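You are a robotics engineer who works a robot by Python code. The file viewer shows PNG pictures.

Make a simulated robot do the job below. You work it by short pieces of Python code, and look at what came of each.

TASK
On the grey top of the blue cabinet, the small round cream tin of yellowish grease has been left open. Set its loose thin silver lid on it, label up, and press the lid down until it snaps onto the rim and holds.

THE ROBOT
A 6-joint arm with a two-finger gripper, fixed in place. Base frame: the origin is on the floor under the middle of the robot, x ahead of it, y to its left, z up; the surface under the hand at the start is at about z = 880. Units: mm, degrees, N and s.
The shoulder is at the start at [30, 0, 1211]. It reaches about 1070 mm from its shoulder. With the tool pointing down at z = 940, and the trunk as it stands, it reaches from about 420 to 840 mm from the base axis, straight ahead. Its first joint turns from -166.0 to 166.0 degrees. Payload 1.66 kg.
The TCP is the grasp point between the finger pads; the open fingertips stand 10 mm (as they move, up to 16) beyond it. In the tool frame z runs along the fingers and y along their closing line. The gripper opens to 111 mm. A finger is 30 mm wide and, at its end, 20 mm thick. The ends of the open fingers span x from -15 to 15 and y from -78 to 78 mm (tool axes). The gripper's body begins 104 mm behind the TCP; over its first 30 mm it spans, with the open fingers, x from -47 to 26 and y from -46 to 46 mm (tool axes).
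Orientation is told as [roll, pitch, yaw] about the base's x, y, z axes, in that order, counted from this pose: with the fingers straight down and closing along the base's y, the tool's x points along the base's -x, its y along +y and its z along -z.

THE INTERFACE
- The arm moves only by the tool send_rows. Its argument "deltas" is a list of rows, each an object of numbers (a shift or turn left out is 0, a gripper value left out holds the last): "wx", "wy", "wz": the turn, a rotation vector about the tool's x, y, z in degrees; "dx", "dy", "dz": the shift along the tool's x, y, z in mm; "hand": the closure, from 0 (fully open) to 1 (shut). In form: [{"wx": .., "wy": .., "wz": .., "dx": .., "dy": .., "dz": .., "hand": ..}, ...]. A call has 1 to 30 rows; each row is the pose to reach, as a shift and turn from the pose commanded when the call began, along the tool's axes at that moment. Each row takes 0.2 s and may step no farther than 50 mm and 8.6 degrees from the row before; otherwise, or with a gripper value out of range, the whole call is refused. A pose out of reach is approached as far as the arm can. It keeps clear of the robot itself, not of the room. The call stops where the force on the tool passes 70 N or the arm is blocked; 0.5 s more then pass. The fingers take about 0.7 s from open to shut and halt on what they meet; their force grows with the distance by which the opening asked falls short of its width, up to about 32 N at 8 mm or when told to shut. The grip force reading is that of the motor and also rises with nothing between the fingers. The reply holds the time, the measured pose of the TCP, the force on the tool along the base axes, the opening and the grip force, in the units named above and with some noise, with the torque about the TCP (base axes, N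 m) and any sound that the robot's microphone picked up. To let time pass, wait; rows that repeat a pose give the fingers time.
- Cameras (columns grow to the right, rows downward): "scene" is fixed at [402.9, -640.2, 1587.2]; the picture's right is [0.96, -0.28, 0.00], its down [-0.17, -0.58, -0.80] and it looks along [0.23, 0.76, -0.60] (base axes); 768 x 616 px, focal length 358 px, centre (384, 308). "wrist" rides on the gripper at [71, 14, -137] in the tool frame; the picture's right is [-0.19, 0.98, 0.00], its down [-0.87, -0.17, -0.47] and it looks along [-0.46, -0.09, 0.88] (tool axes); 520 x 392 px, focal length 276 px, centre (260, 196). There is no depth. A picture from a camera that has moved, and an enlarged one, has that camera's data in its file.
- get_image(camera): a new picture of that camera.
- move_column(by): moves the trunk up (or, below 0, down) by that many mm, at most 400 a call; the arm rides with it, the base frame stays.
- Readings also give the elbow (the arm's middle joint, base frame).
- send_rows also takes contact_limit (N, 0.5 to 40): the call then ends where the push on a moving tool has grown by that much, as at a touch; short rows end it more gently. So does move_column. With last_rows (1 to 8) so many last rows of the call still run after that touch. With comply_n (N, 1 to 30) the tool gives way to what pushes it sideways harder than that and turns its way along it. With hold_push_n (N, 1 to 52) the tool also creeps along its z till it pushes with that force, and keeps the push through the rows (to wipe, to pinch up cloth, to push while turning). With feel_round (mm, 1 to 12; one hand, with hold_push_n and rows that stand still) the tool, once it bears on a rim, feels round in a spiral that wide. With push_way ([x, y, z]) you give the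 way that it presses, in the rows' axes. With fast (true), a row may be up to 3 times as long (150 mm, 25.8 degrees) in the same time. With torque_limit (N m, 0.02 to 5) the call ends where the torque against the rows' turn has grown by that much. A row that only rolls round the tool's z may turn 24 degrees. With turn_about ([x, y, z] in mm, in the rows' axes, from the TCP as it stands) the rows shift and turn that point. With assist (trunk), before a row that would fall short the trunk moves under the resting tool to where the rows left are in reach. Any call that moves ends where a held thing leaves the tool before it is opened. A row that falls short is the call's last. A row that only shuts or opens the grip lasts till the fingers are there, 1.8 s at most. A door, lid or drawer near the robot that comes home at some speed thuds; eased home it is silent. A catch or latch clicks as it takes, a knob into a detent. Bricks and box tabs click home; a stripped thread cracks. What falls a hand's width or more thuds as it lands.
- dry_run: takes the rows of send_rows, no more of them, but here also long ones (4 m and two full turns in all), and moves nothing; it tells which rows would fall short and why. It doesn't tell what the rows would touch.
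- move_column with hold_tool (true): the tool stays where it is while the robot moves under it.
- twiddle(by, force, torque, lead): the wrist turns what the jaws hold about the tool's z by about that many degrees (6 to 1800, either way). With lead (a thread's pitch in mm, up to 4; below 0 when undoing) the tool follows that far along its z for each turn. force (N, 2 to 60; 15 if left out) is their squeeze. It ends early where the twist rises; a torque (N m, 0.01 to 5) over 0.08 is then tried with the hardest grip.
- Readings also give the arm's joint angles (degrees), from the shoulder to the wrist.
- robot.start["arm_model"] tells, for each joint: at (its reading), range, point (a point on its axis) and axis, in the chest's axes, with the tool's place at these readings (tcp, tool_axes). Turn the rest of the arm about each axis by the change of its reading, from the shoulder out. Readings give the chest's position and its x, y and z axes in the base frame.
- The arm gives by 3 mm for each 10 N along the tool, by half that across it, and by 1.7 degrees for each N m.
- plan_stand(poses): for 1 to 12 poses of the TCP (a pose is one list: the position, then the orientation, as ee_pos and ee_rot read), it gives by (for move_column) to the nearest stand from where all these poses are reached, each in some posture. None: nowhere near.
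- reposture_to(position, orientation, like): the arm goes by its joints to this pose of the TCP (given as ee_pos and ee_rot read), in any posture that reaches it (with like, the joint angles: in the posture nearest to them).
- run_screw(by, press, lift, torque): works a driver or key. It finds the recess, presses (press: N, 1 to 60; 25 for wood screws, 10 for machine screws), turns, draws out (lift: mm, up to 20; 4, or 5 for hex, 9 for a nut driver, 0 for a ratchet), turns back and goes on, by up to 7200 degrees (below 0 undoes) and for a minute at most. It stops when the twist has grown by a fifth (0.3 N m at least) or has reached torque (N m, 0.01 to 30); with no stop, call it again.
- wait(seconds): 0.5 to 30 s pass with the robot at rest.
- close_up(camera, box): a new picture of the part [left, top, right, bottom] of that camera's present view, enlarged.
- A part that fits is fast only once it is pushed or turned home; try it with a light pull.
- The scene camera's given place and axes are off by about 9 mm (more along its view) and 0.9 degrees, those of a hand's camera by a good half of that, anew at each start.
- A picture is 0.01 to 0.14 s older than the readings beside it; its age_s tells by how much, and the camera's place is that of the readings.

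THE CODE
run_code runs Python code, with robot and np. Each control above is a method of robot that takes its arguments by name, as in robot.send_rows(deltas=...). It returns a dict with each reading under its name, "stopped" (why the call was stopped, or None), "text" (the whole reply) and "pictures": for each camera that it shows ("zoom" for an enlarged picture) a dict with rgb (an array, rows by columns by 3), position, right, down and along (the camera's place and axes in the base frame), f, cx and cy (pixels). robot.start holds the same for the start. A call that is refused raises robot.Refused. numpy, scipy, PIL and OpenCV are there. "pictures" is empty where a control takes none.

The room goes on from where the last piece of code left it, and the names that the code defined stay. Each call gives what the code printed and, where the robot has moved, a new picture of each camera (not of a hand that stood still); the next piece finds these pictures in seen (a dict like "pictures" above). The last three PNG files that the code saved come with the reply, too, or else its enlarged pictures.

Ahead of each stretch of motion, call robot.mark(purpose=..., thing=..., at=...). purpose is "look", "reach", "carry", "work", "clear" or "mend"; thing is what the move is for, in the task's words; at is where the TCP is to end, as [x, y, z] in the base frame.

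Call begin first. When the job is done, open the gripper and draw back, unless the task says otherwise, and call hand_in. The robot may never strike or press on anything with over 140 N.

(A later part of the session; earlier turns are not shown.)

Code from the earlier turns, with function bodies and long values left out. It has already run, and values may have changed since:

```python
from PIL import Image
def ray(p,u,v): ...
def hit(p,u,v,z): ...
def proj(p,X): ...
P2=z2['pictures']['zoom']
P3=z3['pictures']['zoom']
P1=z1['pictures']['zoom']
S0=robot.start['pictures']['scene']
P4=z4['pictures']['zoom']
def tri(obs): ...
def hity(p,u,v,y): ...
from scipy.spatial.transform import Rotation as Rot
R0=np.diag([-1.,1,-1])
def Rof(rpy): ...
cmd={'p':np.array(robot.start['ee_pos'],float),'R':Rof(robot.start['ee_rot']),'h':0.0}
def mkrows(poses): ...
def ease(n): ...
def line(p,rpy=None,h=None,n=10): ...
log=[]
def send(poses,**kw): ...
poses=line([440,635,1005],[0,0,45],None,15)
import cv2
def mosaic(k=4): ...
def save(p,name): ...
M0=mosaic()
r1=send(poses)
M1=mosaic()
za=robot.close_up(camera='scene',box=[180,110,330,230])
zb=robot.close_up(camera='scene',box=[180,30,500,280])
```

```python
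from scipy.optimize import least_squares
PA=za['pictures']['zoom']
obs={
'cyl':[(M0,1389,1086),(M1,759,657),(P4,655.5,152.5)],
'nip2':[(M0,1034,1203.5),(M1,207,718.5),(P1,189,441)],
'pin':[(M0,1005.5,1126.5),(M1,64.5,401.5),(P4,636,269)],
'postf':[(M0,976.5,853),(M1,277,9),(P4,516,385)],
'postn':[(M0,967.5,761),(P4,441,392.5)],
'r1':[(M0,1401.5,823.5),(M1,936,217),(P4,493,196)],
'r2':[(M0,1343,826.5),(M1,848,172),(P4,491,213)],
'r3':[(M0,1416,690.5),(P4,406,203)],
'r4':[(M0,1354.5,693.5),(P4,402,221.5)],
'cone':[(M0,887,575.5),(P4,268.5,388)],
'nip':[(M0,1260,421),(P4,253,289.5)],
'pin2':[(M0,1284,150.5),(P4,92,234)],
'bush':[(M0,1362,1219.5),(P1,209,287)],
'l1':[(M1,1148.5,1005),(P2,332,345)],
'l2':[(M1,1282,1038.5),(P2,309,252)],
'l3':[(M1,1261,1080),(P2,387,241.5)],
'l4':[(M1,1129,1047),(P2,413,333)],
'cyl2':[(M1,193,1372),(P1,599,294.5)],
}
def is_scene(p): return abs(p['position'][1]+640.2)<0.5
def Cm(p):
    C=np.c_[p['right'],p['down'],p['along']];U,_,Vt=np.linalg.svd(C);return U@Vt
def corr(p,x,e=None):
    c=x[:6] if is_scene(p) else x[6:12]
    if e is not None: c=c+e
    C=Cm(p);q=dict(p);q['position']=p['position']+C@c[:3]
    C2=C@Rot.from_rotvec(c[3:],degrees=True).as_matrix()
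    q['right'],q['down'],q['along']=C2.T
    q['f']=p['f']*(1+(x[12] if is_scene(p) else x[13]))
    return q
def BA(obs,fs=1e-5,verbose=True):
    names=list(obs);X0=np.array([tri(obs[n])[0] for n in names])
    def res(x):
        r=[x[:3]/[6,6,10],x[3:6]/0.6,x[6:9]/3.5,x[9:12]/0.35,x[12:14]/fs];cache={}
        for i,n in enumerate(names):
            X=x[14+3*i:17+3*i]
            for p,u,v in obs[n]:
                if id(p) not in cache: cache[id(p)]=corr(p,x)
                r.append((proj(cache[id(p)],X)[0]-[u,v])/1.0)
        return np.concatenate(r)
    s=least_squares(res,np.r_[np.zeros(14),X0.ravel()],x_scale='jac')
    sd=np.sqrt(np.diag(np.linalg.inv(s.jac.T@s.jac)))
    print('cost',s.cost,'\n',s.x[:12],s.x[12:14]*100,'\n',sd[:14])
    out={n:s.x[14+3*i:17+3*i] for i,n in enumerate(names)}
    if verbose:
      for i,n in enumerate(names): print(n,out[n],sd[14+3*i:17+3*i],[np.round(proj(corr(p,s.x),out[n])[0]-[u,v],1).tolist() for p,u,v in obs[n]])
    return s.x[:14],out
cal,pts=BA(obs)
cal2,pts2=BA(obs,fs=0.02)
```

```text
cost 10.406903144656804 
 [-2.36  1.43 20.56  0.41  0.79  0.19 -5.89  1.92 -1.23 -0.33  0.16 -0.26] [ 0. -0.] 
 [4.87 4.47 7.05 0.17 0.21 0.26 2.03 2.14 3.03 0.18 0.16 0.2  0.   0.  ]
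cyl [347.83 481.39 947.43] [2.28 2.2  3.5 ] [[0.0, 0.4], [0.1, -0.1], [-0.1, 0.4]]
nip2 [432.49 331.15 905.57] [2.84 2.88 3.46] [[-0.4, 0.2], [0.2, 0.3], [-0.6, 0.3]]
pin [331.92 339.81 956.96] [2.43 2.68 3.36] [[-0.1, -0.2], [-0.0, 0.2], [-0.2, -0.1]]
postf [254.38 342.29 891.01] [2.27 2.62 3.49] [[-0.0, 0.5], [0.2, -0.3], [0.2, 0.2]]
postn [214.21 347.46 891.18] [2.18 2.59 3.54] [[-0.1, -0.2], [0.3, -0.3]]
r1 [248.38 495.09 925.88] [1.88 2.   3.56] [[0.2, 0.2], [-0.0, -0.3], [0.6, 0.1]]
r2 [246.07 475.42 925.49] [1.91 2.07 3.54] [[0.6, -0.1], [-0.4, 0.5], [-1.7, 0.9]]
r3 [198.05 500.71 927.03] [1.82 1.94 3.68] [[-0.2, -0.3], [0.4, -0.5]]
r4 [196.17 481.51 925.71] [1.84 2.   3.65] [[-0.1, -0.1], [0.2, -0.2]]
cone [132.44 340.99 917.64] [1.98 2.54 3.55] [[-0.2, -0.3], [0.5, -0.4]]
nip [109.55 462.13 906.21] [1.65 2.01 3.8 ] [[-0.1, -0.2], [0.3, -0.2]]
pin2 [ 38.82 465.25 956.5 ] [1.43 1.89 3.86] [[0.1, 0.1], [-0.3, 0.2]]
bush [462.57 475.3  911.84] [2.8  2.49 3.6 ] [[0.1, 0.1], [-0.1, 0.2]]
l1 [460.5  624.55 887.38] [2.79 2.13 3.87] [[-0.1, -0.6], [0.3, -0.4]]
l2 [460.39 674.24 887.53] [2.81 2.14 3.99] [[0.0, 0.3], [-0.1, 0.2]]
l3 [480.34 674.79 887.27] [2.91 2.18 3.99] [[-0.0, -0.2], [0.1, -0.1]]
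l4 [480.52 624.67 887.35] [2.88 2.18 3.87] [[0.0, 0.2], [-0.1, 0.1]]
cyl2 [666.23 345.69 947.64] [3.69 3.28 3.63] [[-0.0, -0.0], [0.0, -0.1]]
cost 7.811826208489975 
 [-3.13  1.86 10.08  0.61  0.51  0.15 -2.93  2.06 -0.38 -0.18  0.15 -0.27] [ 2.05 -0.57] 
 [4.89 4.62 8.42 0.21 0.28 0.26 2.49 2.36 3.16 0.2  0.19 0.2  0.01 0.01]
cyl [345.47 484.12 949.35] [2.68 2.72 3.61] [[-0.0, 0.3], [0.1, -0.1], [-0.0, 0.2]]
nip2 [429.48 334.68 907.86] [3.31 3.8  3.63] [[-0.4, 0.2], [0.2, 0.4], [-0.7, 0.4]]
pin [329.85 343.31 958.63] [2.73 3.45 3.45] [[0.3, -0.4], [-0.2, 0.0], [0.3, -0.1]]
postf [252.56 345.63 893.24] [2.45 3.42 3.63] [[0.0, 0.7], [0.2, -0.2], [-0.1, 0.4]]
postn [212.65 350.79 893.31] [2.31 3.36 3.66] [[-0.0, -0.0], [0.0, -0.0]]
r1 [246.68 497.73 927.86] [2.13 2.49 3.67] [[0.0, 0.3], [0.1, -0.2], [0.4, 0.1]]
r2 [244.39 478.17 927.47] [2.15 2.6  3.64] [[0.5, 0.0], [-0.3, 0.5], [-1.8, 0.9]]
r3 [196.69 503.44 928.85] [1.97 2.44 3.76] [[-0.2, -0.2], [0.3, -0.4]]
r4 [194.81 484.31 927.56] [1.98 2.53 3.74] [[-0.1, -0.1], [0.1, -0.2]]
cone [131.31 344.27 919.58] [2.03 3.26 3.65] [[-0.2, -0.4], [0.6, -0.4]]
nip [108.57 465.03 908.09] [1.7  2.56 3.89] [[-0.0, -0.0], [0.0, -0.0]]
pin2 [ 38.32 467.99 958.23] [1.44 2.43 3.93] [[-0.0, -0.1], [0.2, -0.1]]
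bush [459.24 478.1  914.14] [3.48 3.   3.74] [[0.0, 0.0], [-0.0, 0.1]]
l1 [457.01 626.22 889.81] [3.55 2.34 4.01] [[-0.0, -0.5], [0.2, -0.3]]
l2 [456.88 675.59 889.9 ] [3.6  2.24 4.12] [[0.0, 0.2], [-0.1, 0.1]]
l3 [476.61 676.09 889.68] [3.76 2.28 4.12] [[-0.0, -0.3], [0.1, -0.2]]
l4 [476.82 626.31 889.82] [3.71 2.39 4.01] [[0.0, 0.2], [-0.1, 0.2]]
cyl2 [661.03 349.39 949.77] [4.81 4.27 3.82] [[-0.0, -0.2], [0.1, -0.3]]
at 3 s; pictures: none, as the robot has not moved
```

```python
import glob
print(sorted(glob.glob('*'))[:30])
for c in (cal,cal2):
    A=corr(PA,c);S=corr(S0,c)
    for y in (540,560,580,600,620,650,700): print(y,'bottom-left',hity(A,368,268,y),hity(A,350,252,y),'shelf',hity(S,208,76,y))
    print('table',[hit(S,*uv,880) for uv in [(412,226),(122,261),(470,290)]])
A=corr(PA,cal)
R=Rof(r1['ee_rot']);p=np.array(r1['ee_pos']);wc=p-250*R[:,2]
az=np.radians(63.1);er=np.array([np.cos(az),np.sin(az),0]);el=np.array([-np.sin(az),np.cos(az),0])
print('wrist centre',wc,proj(A,wc),'j4',proj(A,wc-100*er))
im=PA['rgb'].copy()
def poly(im,cam,X,col,th=1): 
    cv2.polylines(im,[np.round((proj(cam,np.array(X))-0.5)*16).astype(np.int32)],False,col,th,cv2.LINE_AA,4)
t=np.linspace(0,2*np.pi,60)[:,None];ez=np.array([0,0,1.])
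for lat in (-30,0): poly(im,A,wc+lat*el+40*(np.cos(t)*er+np.sin(t)*ez),(255,0,0))
j4=wc-100*er
poly(im,A,[j4+100*el,j4-100*el],(0,255,0))
for lat in (-60,-80,-100): poly(im,A,[j4+lat*el,j4+lat*el+80*ez],(255,255,0))
save(im,'a.png')
```

```text
['a.png', 'b.png', 'm0.png', 'm1.png', 'now.json', 'pics', 'printed.txt']
540 bottom-left [ 361.44  540.   1284.93] [ 353.53  540.   1294.23] shelf [ 298.87  540.   1498.81]
560 bottom-left [ 360.69  560.   1279.97] [ 352.64  560.   1289.43] shelf [ 297.05  560.   1497.53]
580 bottom-left [ 359.94  580.   1275.01] [ 351.76  580.   1284.63] shelf [ 295.22  580.   1496.24]
600 bottom-left [ 359.19  600.   1270.06] [ 350.87  600.   1279.83] shelf [ 293.4   600.   1494.96]
620 bottom-left [ 358.44  620.   1265.1 ] [ 349.99  620.   1275.03] shelf [ 291.58  620.   1493.67]
650 bottom-left [ 357.32  650.   1257.66] [ 348.66  650.   1267.84] shelf [ 288.84  650.   1491.75]
700 bottom-left [ 355.45  700.   1245.27] [ 346.45  700.   1255.84] shelf [ 284.29  700.   1488.53]
table [array([998.58, 834.28, 880.  ]), array([-202.24,  847.85,  880.  ]), array([1001.11,  274.3 ,  880.  ])]
540 bottom-left [ 358.24  540.   1285.29] [ 350.36  540.   1294.57] shelf [ 295.44  540.   1499.03]
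560 bottom-left [ 357.5   560.   1280.27] [ 349.48  560.   1289.7 ] shelf [ 293.62  560.   1497.66]
580 bottom-left [ 356.75  580.   1275.25] [ 348.6   580.   1284.84] shelf [ 291.81  580.   1496.28]
600 bottom-left [ 356.01  600.   1270.23] [ 347.73  600.   1279.98] shelf [ 289.99  600.   1494.91]
620 bottom-left [ 355.26  620.   1265.21] [ 346.85  620.   1275.12] shelf [ 288.18  620.   1493.53]
650 bottom-left [ 354.15  650.   1257.68] [ 345.53  650.   1267.83] shelf [ 285.45  650.   1491.47]
700 bottom-left [ 352.29  700.   1245.13] [ 343.33  700.   1255.67] shelf [ 280.92  700.   1488.04]
table [array([988.6 , 838.77, 880.  ]), array([-202.29,  852.82,  880.  ]), array([993.91, 283.15, 880.  ])]
wrist centre [ 305.22  543.43 1297.59] [[259.02 250.44]] j4 [[161.76 300.34]]
at 3 s; pictures: a.png
```

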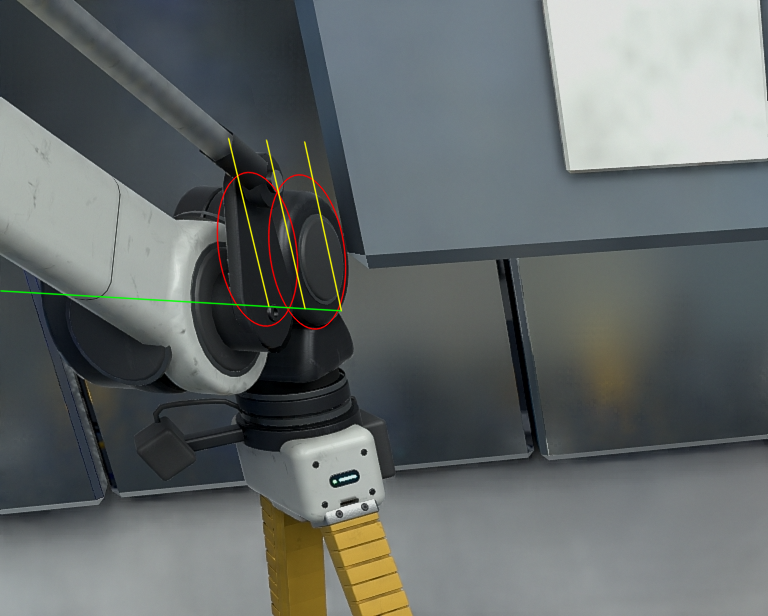

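```python
Q1=robot.close_up(camera='scene',box=[400,40,490,100])['pictures']['zoom']
Q2=robot.close_up(camera='scene',box=[195,45,265,100])['pictures']['zoom']
Q3=robot.close_up(camera='scene',box=[380,120,480,260])['pictures']['zoom']
```

```text
at 3 s; pictures: 056_zoom.png, 057_zoom.png, 058_zoom.png
```

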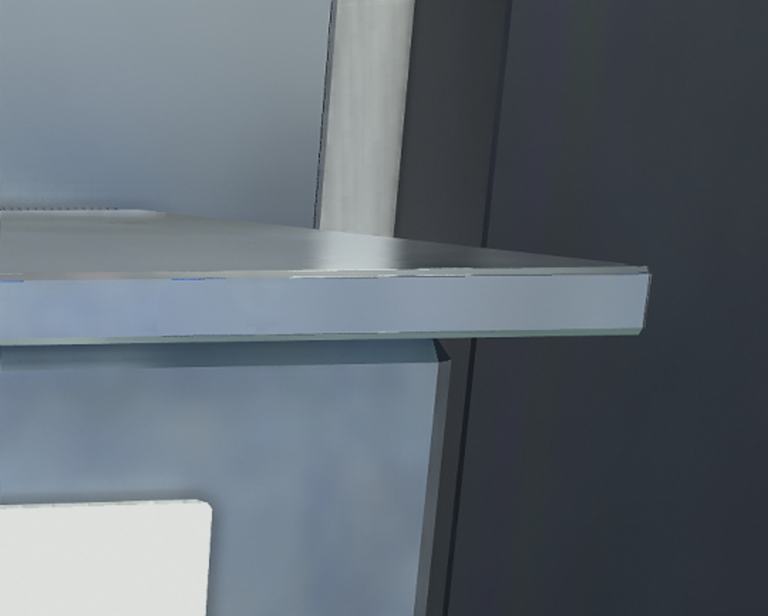

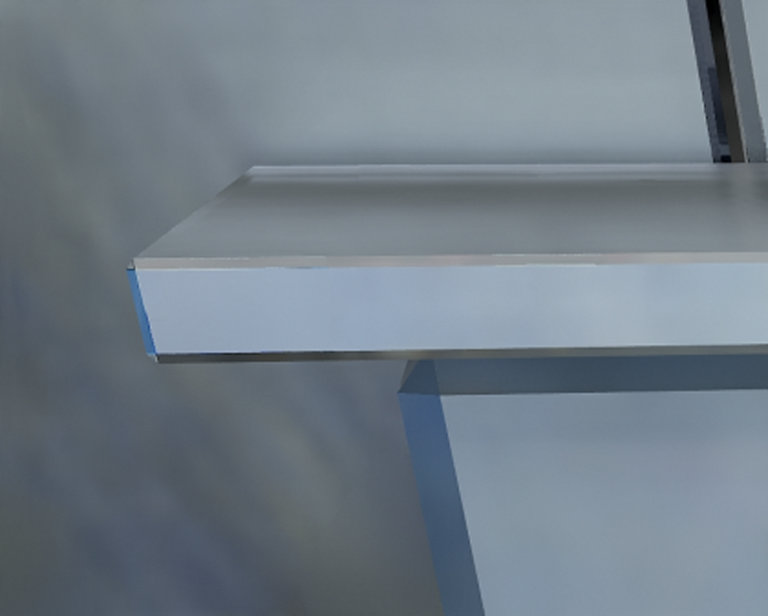

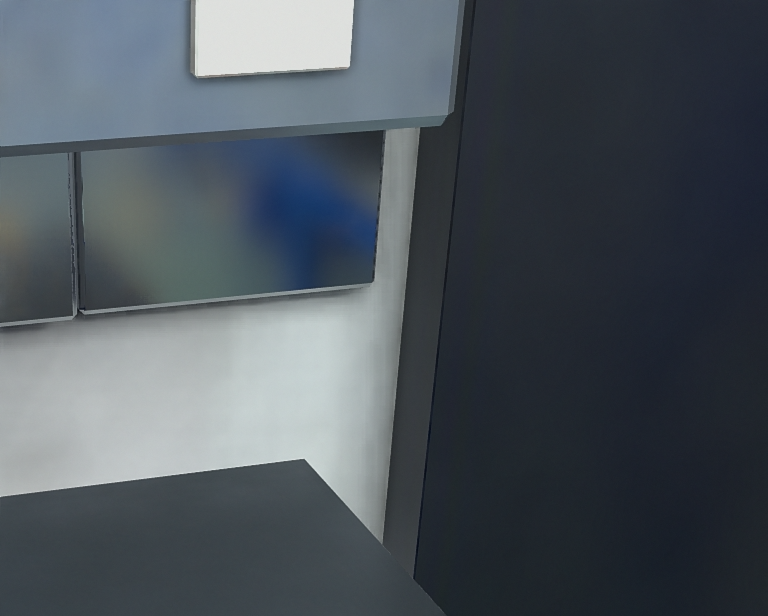

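```python
def hitx(p,u,v,x):
    d=ray(p,u,v); return p['position']+d*(x-p['position'][0])/d[0]
for c in (cal,cal2):
  q1=corr(Q1,c);q2=corr(Q2,c)
  for yb in (825,845,865):
    B=hity(q1,160,210,yb);F=hitx(q1,648,266,B[0]);B2=hity(q2,254,166,yb)
    print(yb,B,F,hit(q1,648,266,B[2]),'|',B2,hitx(q2,135,259,B2[0]),hit(q2,135,259,B2[2]))
  m=corr(M1,c);print('back edge',hit(m,1840,990,880),hit(m,2078,702,880),'front',hit(m,24,0,880),hit(m,165,1560,880))
```

```text
825 [ 984.81  825.   1522.69] [ 984.81  410.43 1522.05] [ 977.62  397.59 1522.69] | [ 313.78  825.   1523.07] [ 313.78  404.3  1522.41] [ 314.96  391.01 1523.07]
845 [ 992.81  845.   1521.99] [ 992.81  424.71 1521.34] [ 985.52  411.69 1521.99] | [ 312.52  845.   1522.37] [ 312.52  418.49 1521.7 ] [ 313.71  405.03 1522.37]
865 [1000.81  865.   1521.29] [1000.81  438.99 1520.63] [ 993.42  425.8  1521.29] | [ 311.26  865.   1521.67] [ 311.26  432.69 1520.99] [ 312.47  419.04 1521.67]
back edge [386.37 854.43 880.  ] [271.61 854.44 880.  ] front [270.88 280.37 880.  ] [950.   278.43 880.  ]
825 [ 975.56  825.   1518.97] [ 975.56  409.15 1520.51] [ 990.44  436.17 1518.97] | [ 310.15  825.   1521.86] [ 310.15  405.26 1523.2 ] [ 307.98  429.91 1521.86]
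845 [ 983.44  845.   1518.14] [ 983.44  423.45 1519.7 ] [ 998.52  450.84 1518.14] | [ 308.9   845.   1521.07] [ 308.9   419.5  1522.43] [ 306.69  444.49 1521.07]
865 [ 991.31  865.   1517.31] [ 991.31  437.74 1518.89] [1006.6   465.5  1517.31] | [ 307.64  865.   1520.28] [ 307.64  433.74 1521.66] [ 305.4   459.07 1520.28]
back edge [384.43 857.3  880.  ] [269.62 857.36 880.  ] front [269.16 282.2  880.  ] [948.83 280.19 880.  ]
at 3 s; pictures: none, as the robot has not moved
```

```python
def arm(tcp,zs=1211.1):
    tcp=np.array(tcp,float);sh=np.array([30,0,zs]);d=tcp[:2]-sh[:2];r=np.linalg.norm(d);er=np.r_[d/r,0];el=np.array([-er[1],er[0],0])
    wc=tcp+250*ez;j4=wc-100*er;D=np.linalg.norm(j4-sh)
    a=np.arccos((374.4**2+D*D-345.6**2)/(2*374.4*D))+np.arctan2(j4[2]-zs,r-100)
    e=sh+374.4*(np.cos(a)*er+np.sin(a)*ez)
    return {'drum':(wc-20*el,wc+20*el,38),'link':(wc,j4,40),'fore':(e,j4,45),'motor':(j4+50*el,j4+50*el+(e-j4)*0.3,45),'rod':(e-55*el+70*ez,j4-55*el+70*ez,14),'crank':(j4-55*el,j4-55*el+65*ez,20),'upper':(sh,e,60)}
Q=robot.close_up(camera='scene',box=[30,20,300,240])['pictures']['zoom'];q=corr(Q,cal);im=Q['rgb'].copy()
for k,(a,b,r) in arm([305,543.4,1047.6]).items(): poly(im,q,[a,b],(255,0,0))
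save(im,'a.png')
boxes=[(np.array([352,445,1298.]),np.array([955,860,1500.])),(np.array([305,410,1490.]),np.array([995,860,1525.]))]
def clear(tcp,zs=1211.1):
    out={}
    for k,(a,b,r) in arm(tcp,zs).items():
        X=a+np.linspace(0,1,40)[:,None]*(b-a)
        out[k]=round(min(np.linalg.norm(X-np.clip(X,lo,hi),axis=1).min() for lo,hi in boxes)-r)
    return out
q1=corr(Q1,cal);q2=corr(Q2,cal)
for y in (440,455,470): print(y,hity(q1,450,360,y),hity(q2,398,394,y),hity(A,368,268,y+10))
print('now',clear([305,543.4,1047.6]),clear([285,590,1048]))
for zs in (1211,1091):
    for tcp in ([290,590,928],[380,620,925],[469,650,925],[469,650,893],[480,600,940],[495,550,970],[520,480,985],[575,310,985]): print(zs,tcp,clear(tcp,zs))
p1=corr(P1,cal)
b=hit(p1,389,320,880);print('spring',b,hity(p1,384,249,b[1]));b=hit(p1,551,287,880);print('cone',b,hity(p1,550,232,b[1]))
print('tin',tri([(corr(P3,cal),384,211),(corr(M1,cal),137,1099)]))
```

```text
440 [ 934.15  440.   1495.97] [ 356.84  440.   1495.92] [ 364.81  450.   1307.24]
455 [ 941.6   455.   1494.87] [ 356.16  455.   1494.82] [ 364.24  465.   1303.52]
470 [ 949.06  470.   1493.78] [ 355.48  470.   1493.73] [ 363.68  480.   1299.8 ]
now {'drum': -9, 'link': 7, 'fore': 47, 'motor': 92, 'rod': 32, 'crank': 26, 'upper': 205} {'drum': 11, 'link': 27, 'fore': 62, 'motor': 108, 'rod': 42, 'crank': 36, 'upper': 189}
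1211 [290, 590, 928] {'drum': 90, 'link': 95, 'fore': 94, 'motor': 136, 'rod': 53, 'crank': 56, 'upper': 150}
1211 [380, 620, 925] {'drum': 85, 'link': 83, 'fore': 41, 'motor': 77, 'rod': -7, 'crank': 38, 'upper': 136}
1211 [469, 650, 925] {'drum': 85, 'link': 83, 'fore': 22, 'motor': 46, 'rod': -6, 'crank': 38, 'upper': 127}
1211 [469, 650, 893] {'drum': 117, 'link': 115, 'fore': 45, 'motor': 73, 'rod': 19, 'crank': 70, 'upper': 123}
1211 [480, 600, 940] {'drum': 70, 'link': 68, 'fore': 3, 'motor': 20, 'rod': -5, 'crank': 23, 'upper': 142}
1211 [495, 550, 970] {'drum': 40, 'link': 38, 'fore': -1, 'motor': -14, 'rod': -3, 'crank': -5, 'upper': 138}
1211 [520, 480, 985] {'drum': 25, 'link': 23, 'fore': 24, 'motor': -1, 'rod': 60, 'crank': 54, 'upper': 155}
1211 [575, 310, 985] {'drum': 95, 'link': 109, 'fore': 150, 'motor': 109, 'rod': 218, 'crank': 212, 'upper': 219}
1091 [290, 590, 928] {'drum': 90, 'link': 95, 'fore': 105, 'motor': 144, 'rod': 57, 'crank': 56, 'upper': 217}
1091 [380, 620, 925] {'drum': 85, 'link': 83, 'fore': 60, 'motor': 89, 'rod': 8, 'crank': 38, 'upper': 196}
1091 [469, 650, 925] {'drum': 85, 'link': 83, 'fore': 53, 'motor': 66, 'rod': 18, 'crank': 38, 'upper': 154}
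1091 [469, 650, 893] {'drum': 117, 'link': 115, 'fore': 74, 'motor': 90, 'rod': 41, 'crank': 70, 'upper': 153}
1091 [480, 600, 940] {'drum': 70, 'link': 68, 'fore': 31, 'motor': 40, 'rod': 7, 'crank': 23, 'upper': 171}
1091 [495, 550, 970] {'drum': 40, 'link': 38, 'fore': 16, 'motor': 8, 'rod': -3, 'crank': -5, 'upper': 200}
1091 [520, 480, 985] {'drum': 25, 'link': 23, 'fore': 27, 'motor': 10, 'rod': 60, 'crank': 54, 'upper': 216}
1091 [575, 310, 985] {'drum': 95, 'link': 109, 'fore': 150, 'motor': 109, 'rod': 218, 'crank': 212, 'upper': 267}
spring [564.76 459.03 880.  ] [565.53 459.03 929.62]
cone [668.25 467.49 880.  ] [668.8  467.49 919.18]
tin (array([572.24, 315.32, 921.54]), [array([-0.61, -0.27, -0.55]), array([0.61, 0.27, 0.55])])
at 3 s; pictures: a.png
```

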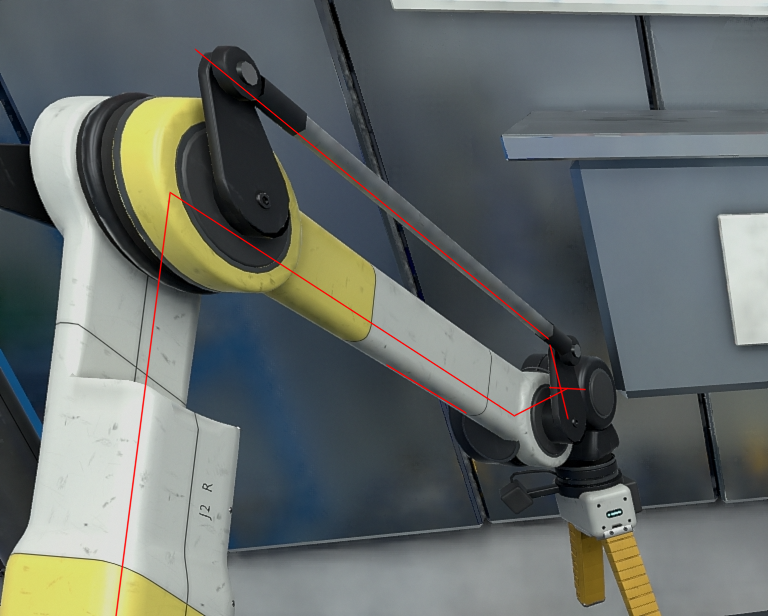

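```python
def arm(tcp,zs=1211.1):
    tcp=np.array(tcp,float);sh=np.array([30,0,zs]);d=tcp[:2]-sh[:2];r=np.linalg.norm(d);er=np.r_[d/r,0];el=np.array([-er[1],er[0],0])
    wc=tcp+250*ez;j4=wc-100*er;D=np.linalg.norm(j4-sh)
    a=np.arccos((374.4**2+D*D-345.6**2)/(2*374.4*D))+np.arctan2(j4[2]-zs,r-100)
    e=sh+374.4*(np.cos(a)*er+np.sin(a)*ez)
    return {'drum':(wc-20*el,wc+20*el,38),'link':(wc,j4,38),'fore':(e,j4,38),'motor':(j4+50*el,j4+50*el-40*er,42),'rod':(e-70*el+70*ez,j4-70*el+70*ez,10),'crank':(j4-55*el,j4-55*el+70*ez,16),'upper':(sh,e,60)}
im=Q['rgb'].copy()
for k,(a,b,r) in arm([305,543.4,1047.6]).items():
    poly(im,q,[a,b],(255,0,0))
    for c in (a,b): poly(im,q,c+r*(np.cos(t)*er+np.sin(t)*ez),(0,255,0))
save(im,'a.png')
for zs in (1076,1011):
    for tcp in ([280,595,913],[330,610,913],[380,622,913],[420,635,913],[469,650,913],[469,650,893],[472,635,912],[478,595,928],[485,550,942],[493,505,957],[505,450,966],[535,385,968],[572,315,950]):
        c=clear(tcp,zs);k=min(c,key=c.get);print(zs,tcp,k,c[k])
```

```text
1076 [280, 595, 913] rod 63
1076 [330, 610, 913] rod 35
1076 [380, 622, 913] rod 23
1076 [420, 635, 913] rod 25
1076 [469, 650, 913] rod 36
1076 [469, 650, 893] rod 51
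1076 [472, 635, 912] rod 35
1076 [478, 595, 928] rod 27
1076 [485, 550, 942] crank 21
1076 [493, 505, 957] crank 39
1076 [505, 450, 966] drum 44
1076 [535, 385, 968] drum 53
1076 [572, 315, 950] drum 111
1011 [280, 595, 913] rod 67
1011 [330, 610, 913] rod 43
1011 [380, 622, 913] rod 35
1011 [420, 635, 913] rod 39
1011 [469, 650, 913] crank 49
1011 [469, 650, 893] rod 67
1011 [472, 635, 912] rod 49
1011 [478, 595, 928] rod 34
1011 [485, 550, 942] crank 21
1011 [493, 505, 957] crank 39
1011 [505, 450, 966] drum 44
1011 [535, 385, 968] drum 53
1011 [572, 315, 950] drum 111
at 3 s; pictures: a.png
```

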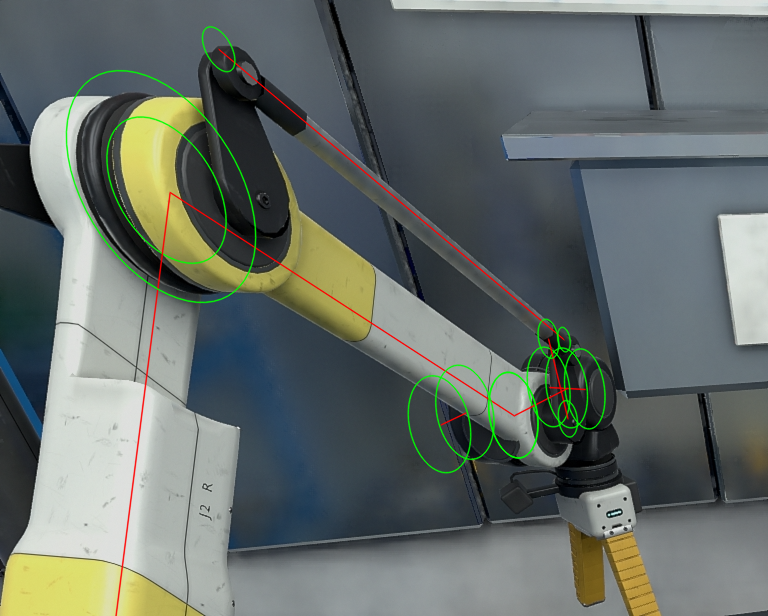

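```python
from scipy.interpolate import CubicSpline, PchipInterpolator
def curve(wps,rpy=None,h=None,n=10):
    W=np.array([cmd['p']]+list(wps),float);s=np.r_[0,np.cumsum(np.linalg.norm(np.diff(W,axis=0),axis=1))];f=PchipInterpolator(s/s[-1],W)
    R1=cmd['R'] if rpy is None else Rof(rpy);w=Rot.from_matrix(cmd['R'].T@R1).as_rotvec()
    return [(f(u),cmd['R']@Rot.from_rotvec(w*u).as_matrix(),h) for u in ease(n)]
robot.mark(purpose='mend',thing='thin silver lid',at=[282,610,916])
r2=send(curve([[288,565,1048],[282,610,1048]],[0,0,45],0.12,6))
if not r2['stopped'] and 'leant' not in r2['text']:
    M2=mosaic()
    r3=robot.move_column(by=-132);print(r3['text']);cmd['p']=cmd['p']+[0,0,-132]
    M3=mosaic();save(M2,'m2.png');save(M3,'m3.png')
```

```text
time: 4.9
ee_pos: [281.1, 609.6, 1048.7]
ee_rot: [0.0, 0.1, 44.7]
ft_force: [-0.4, 0.8, 0.1]
moment: [-0.01, 0.0, 0.01]
grip_width: 97.9
grip_force: 0.6
joint angles: [-67.5, 44.9, 0.0, 121.1, 0.1, 90.2, 22.8]
elbow: [131.0, 243.6, 1476.7]
joints allow a turn about the tool's z of: [150.0, -190.0]
trunk travel left (down, up): [-209.0, 381.0]
chest position: [-0.8, -0.6, 1211.1]
chest axes: [[1.0, 0.0, 0.0001], [0.0, 1.0, -0.0001], [-0.0001, 0.0001, 1.0]]
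stops so far: 1
time: 7.0
ee_pos: [281.9, 610.1, 916.9]
ee_rot: [0.1, 0.0, 44.6]
ft_force: [0.8, -0.9, -0.5]
moment: [-0.03, 0.01, 0.0]
grip_width: 97.9
grip_force: 0.9
joint angles: [-67.5, 44.8, 0.0, 121.0, 0.1, 90.1, 22.8]
elbow: [130.7, 245.2, 1341.8]
trunk travel left (down, up): [-77.0, 513.0]
chest position: [0.4, -0.4, 1078.5]
chest axes: [[1.0, 0.0, -0.0001], [0.0, 1.0, -0.0002], [0.0001, 0.0002, 1.0]]
stops so far: 1
at 7 s; pictures: scene, wrist
```

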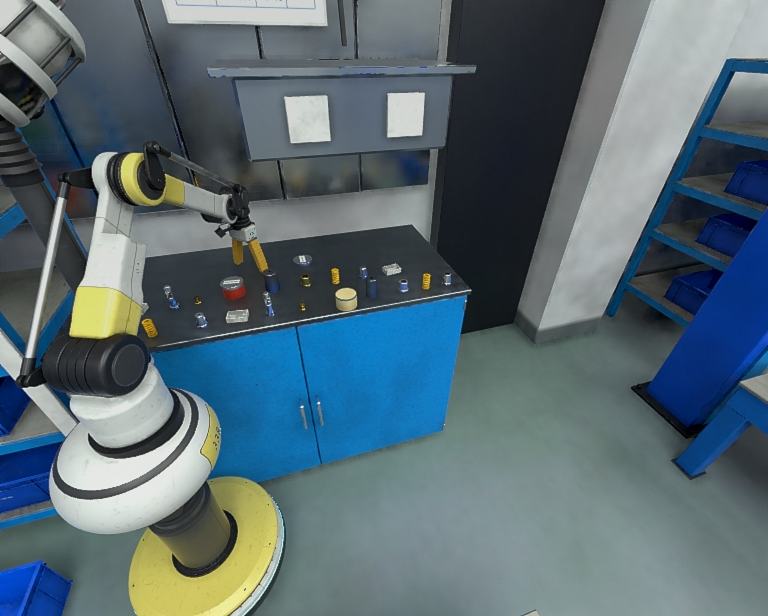

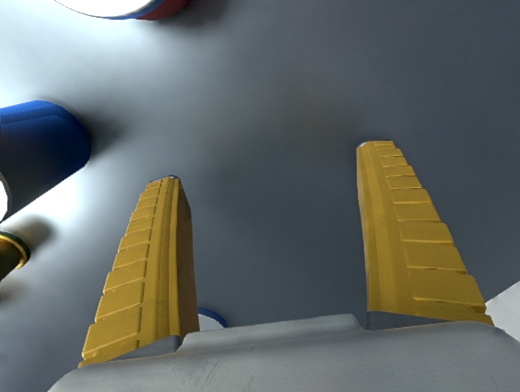

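View /workdir/runs/start0/m2.png

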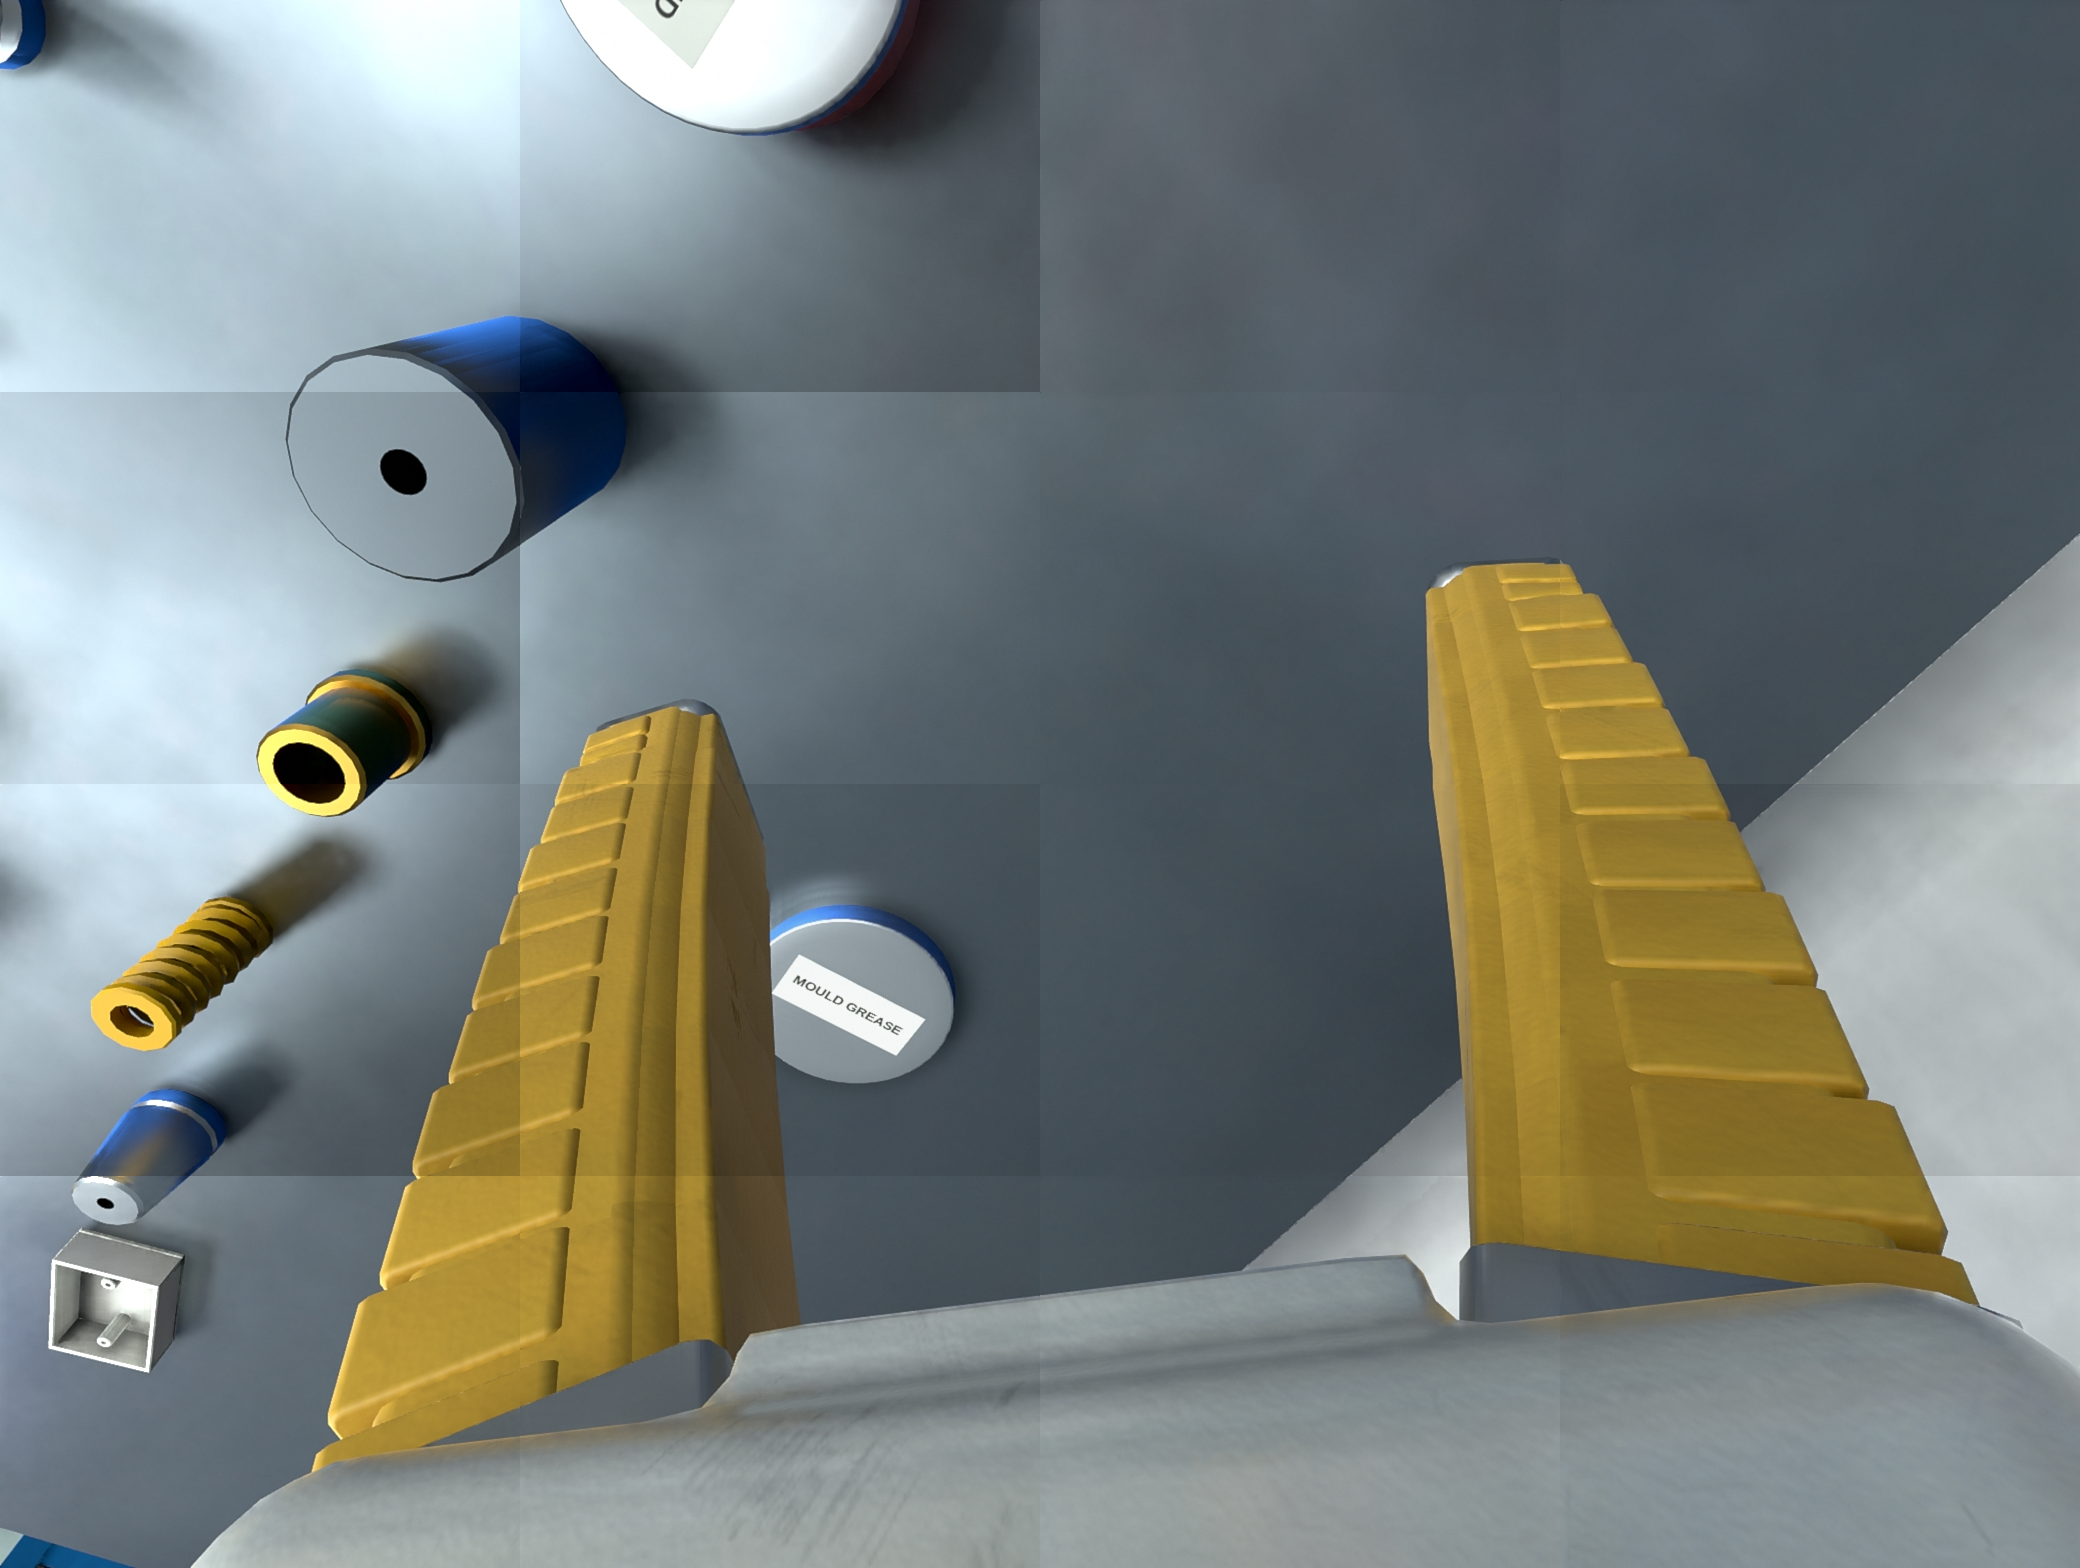

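```python
obs['cyl'].append((M2,403.5,472));obs['bush'].append((M2,309.5,772.5));obs['r1'].append((M2,692.5,68.5))
obs['l1'].append((M2,799.5,954.5));obs['l2'].append((M2,925,1020));obs['l3'].append((M2,896.5,1055.5))
obs['spring']=[(M2,132.5,1022),(P1,384,249.5)];obs['cone2']=[(M2,105.5,1203.5),(P1,550,232)]
def BA(obs,fs=(0.02,1e-5),verbose=True,extra=None,e0=()):
    names=list(obs);X0=np.array([tri(obs[n])[0] for n in names])
    ims={}
    for n in names:
        for p,u,v in obs[n]:
            if not is_scene(p): ims.setdefault(id(p),len(ims))
    o=14+6*len(ims);ne=len(e0)
    def cam(p,x): return corr(p,x,x[14+6*ims[id(p)]:20+6*ims[id(p)]] if id(p) in ims else None)
    def res(x):
        r=[x[:3]/[6,6,10],x[3:6]/0.6,x[6:9]/3.5,x[9:12]/0.35,x[12:14]/fs,(x[14:o].reshape(-1,6)/[.2,.2,.2,.04,.04,.04]).ravel()];cache={}
        for i,n in enumerate(names):
            X=x[o+3*i:o+3+3*i]
            for p,u,v in obs[n]:
                if id(p) not in cache: cache[id(p)]=cam(p,x)
                r.append((proj(cache[id(p)],X)[0]-[u,v])/0.6)
        if extra: r.append(extra(x[len(x)-ne:],lambda p:cam(p,x)))
        return np.concatenate(r)
    s=least_squares(res,np.r_[np.zeros(o),X0.ravel(),e0],x_scale='jac')
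    sd=np.sqrt(np.diag(np.linalg.inv(s.jac.T@s.jac)))
    print('cost',s.cost,'\n',s.x[:12],s.x[12:14]*100,'\n',sd[:12],sd[12:14]*100)
    if ne: print('extra',s.x[-ne:],sd[-ne:])
    out={n:s.x[o+3*i:o+3+3*i] for i,n in enumerate(names)}
    for i,n in enumerate(names):
        if verbose or n[0]=='l': print(n,out[n],sd[o+3*i:o+3+3*i],[np.round(proj(cam(p,s.x),out[n])[0]-[u,v],1).tolist() for p,u,v in obs[n]])
    return s.x[:14],out,(lambda p:cam(p,s.x))
cal,pts,cam=BA(obs)
cal2,pts2,cam2=BA(obs,fs=(0.02,0.02),verbose=False)
L=np.mean([pts[k] for k in ('l1','l2','l3','l4')],0);print(L)
poses=curve([[380,638,914],[L[0],L[1],912]],None,None,10)
print(robot.dry_run(deltas=mkrows(poses))['text'],[min(clear(p,1078.5).values()) for p,_,_ in poses])
```

```text
cost 20.81711912968613 
 [-6.67  5.09 13.14  0.63  0.55  0.39 -4.25 -0.16 -3.   -0.16  0.17 -0.09] [ 1.66 -0.  ] 
 [4.16 3.89 7.29 0.15 0.2  0.18 1.3  1.86 2.87 0.13 0.11 0.17] [0.81 0.  ]
cyl [343.01 482.68 949.34] [1.71 1.52 3.27] [[0.0, 0.2], [0.1, 0.0], [-0.0, 0.2], [-0.0, -0.1]]
nip2 [426.58 333.37 907.3 ] [2.16 2.08 3.28] [[-0.1, -0.1], [0.0, 0.4], [-0.5, 0.3]]
pin [326.99 342.01 958.49] [1.79 1.85 3.21] [[0.0, -0.3], [-0.1, 0.1], [0.1, -0.2]]
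postf [249.74 344.74 893.29] [1.65 1.74 3.27] [[-0.1, 0.7], [0.3, -0.3], [0.1, 0.3]]
postn [209.85 350.03 893.48] [1.56 1.68 3.28] [[-0.1, -0.1], [0.2, -0.1]]
r1 [244.19 496.5  928.26] [1.36 1.3  3.29] [[-0.0, 0.3], [0.1, -0.4], [0.3, 0.1], [-0.0, 0.2]]
r2 [241.88 476.98 927.8 ] [1.38 1.35 3.28] [[0.4, 0.1], [-0.3, 0.5], [-1.8, 0.9]]
r3 [194.28 502.36 929.34] [1.27 1.25 3.33] [[-0.1, -0.2], [0.3, -0.4]]
r4 [192.36 483.28 928.01] [1.29 1.29 3.32] [[-0.1, -0.1], [0.1, -0.1]]
cone [128.58 343.74 919.87] [1.4  1.6  3.27] [[-0.2, -0.4], [0.6, -0.4]]
nip [106.16 464.29 908.81] [1.13 1.24 3.37] [[-0.0, -0.1], [0.1, -0.1]]
pin2 [ 35.92 467.47 958.95] [0.98 1.15 3.38] [[0.0, 0.1], [-0.2, 0.1]]
bush [456.7  476.35 913.94] [2.16 1.78 3.33] [[0.1, 0.1], [0.1, -0.1], [0.0, -0.2]]
l1 [454.68 624.68 889.69] [2.16 1.6  3.46] [[0.4, -0.6], [0.2, -0.2], [-0.4, 0.0]]
l2 [454.7  673.84 890.03] [2.18 1.62 3.51] [[0.2, 0.4], [0.0, 0.0], [-0.1, -0.5]]
l3 [474.37 674.12 889.8 ] [2.27 1.67 3.51] [[-0.3, -0.2], [0.1, -0.2], [0.2, 0.1]]
l4 [474.48 624.55 889.75] [2.25 1.66 3.47] [[0.0, 0.3], [-0.1, 0.2]]
cyl2 [658.2  347.5  948.48] [3.04 2.57 3.38] [[-0.0, -0.2], [0.2, -0.3]]
spring [558.72 462.66 929.01] [2.59 2.05 3.34] [[-0.0, 0.2], [-0.2, 0.3]]
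cone2 [660.94 470.26 919.17] [3.09 2.3  3.42] [[-0.0, 0.1], [-0.1, 0.2]]
cost 19.848938598887962 
 [-6.93  4.43 12.04  0.62  0.62  0.36 -4.23  0.71 -2.3  -0.11  0.1  -0.09] [ 1.49 -0.54] 
 [4.16 3.91 7.33 0.15 0.2  0.18 1.3  1.96 2.91 0.14 0.12 0.17] [0.82 0.39]
l1 [455.45 624.53 890.14] [2.23 1.6  3.47] [[0.4, -0.6], [0.2, -0.2], [-0.4, 0.1]]
l2 [455.49 673.84 890.44] [2.25 1.63 3.52] [[0.2, 0.5], [-0.0, 0.0], [-0.0, -0.4]]
l3 [475.21 674.1  890.24] [2.35 1.67 3.53] [[-0.3, -0.2], [0.1, -0.2], [0.3, 0.1]]
l4 [475.29 624.41 890.21] [2.33 1.66 3.48] [[0.0, 0.3], [-0.1, 0.2]]
[464.56 649.3  889.82]
every row is in reach [57, 50, 38, 27, 19, 21, 25, 30, 34, 35]
at 7 s; pictures: scene, wrist
```

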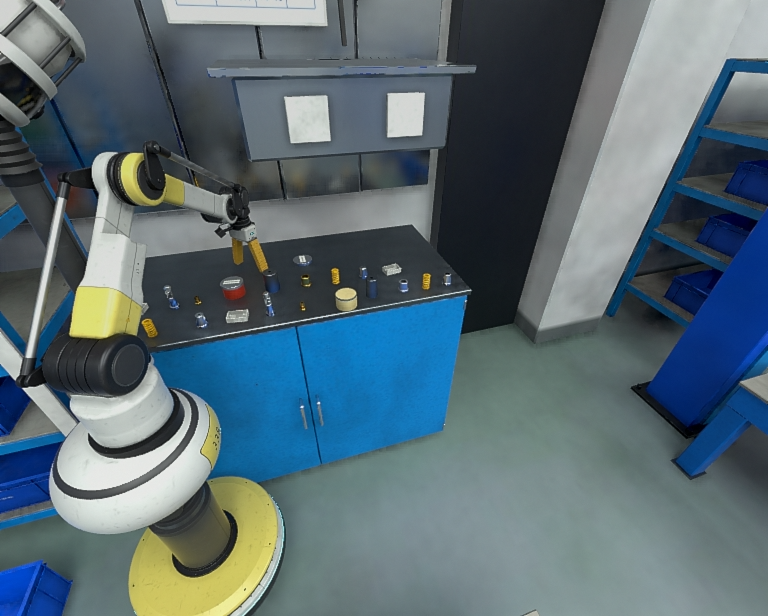

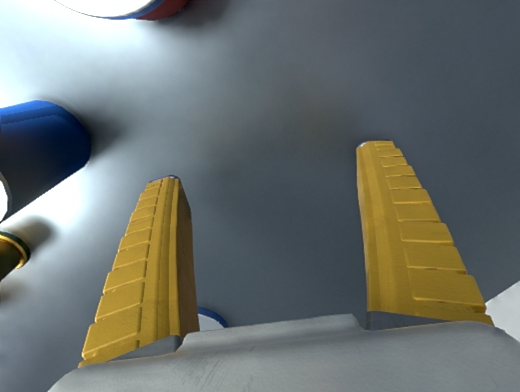

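```python
G3=robot.close_up(camera='scene',box=[205,205,295,277])['pictures']['zoom']
poses=curve([[355,640,910],[L[0],L[1],912]],None,None,11)
print([min(clear(p,1078.5).values()) for p,_,_ in poses])
robot.mark(purpose='reach',thing='thin silver lid',at=[464.6,649.3,896])
r4=send(poses)
M4=mosaic();save(M4,'m4.png')
G4=robot.close_up(camera='scene',box=[260,205,345,275])['pictures']['zoom'];save(G4,'a.png');save(G3,'b.png')
```

```text
[58, 52, 44, 34, 25, 21, 24, 28, 31, 34, 35]
time: 9.6
ee_pos: [464.3, 649.1, 911.2]
ee_rot: [0.1, 0.1, 44.6]
ft_force: [0.4, -0.8, -0.2]
moment: [-0.02, 0.06, 0.0]
grip_width: 97.9
grip_force: 0.7
joint angles: [-56.2, 66.2, 0.0, 101.5, 0.1, 90.1, 11.5]
elbow: [222.2, 285.8, 1230.6]
joints allow a turn about the tool's z of: [160.0, -180.0]
trunk travel left (down, up): [-77.0, 513.0]
chest position: [0.4, -0.4, 1078.4]
chest axes: [[1.0, 0.0, -0.0001], [0.0, 1.0, -0.0002], [0.0001, 0.0002, 1.0]]
stops so far: 1
at 10 s; pictures: scene, wrist, a.png, b.png
```

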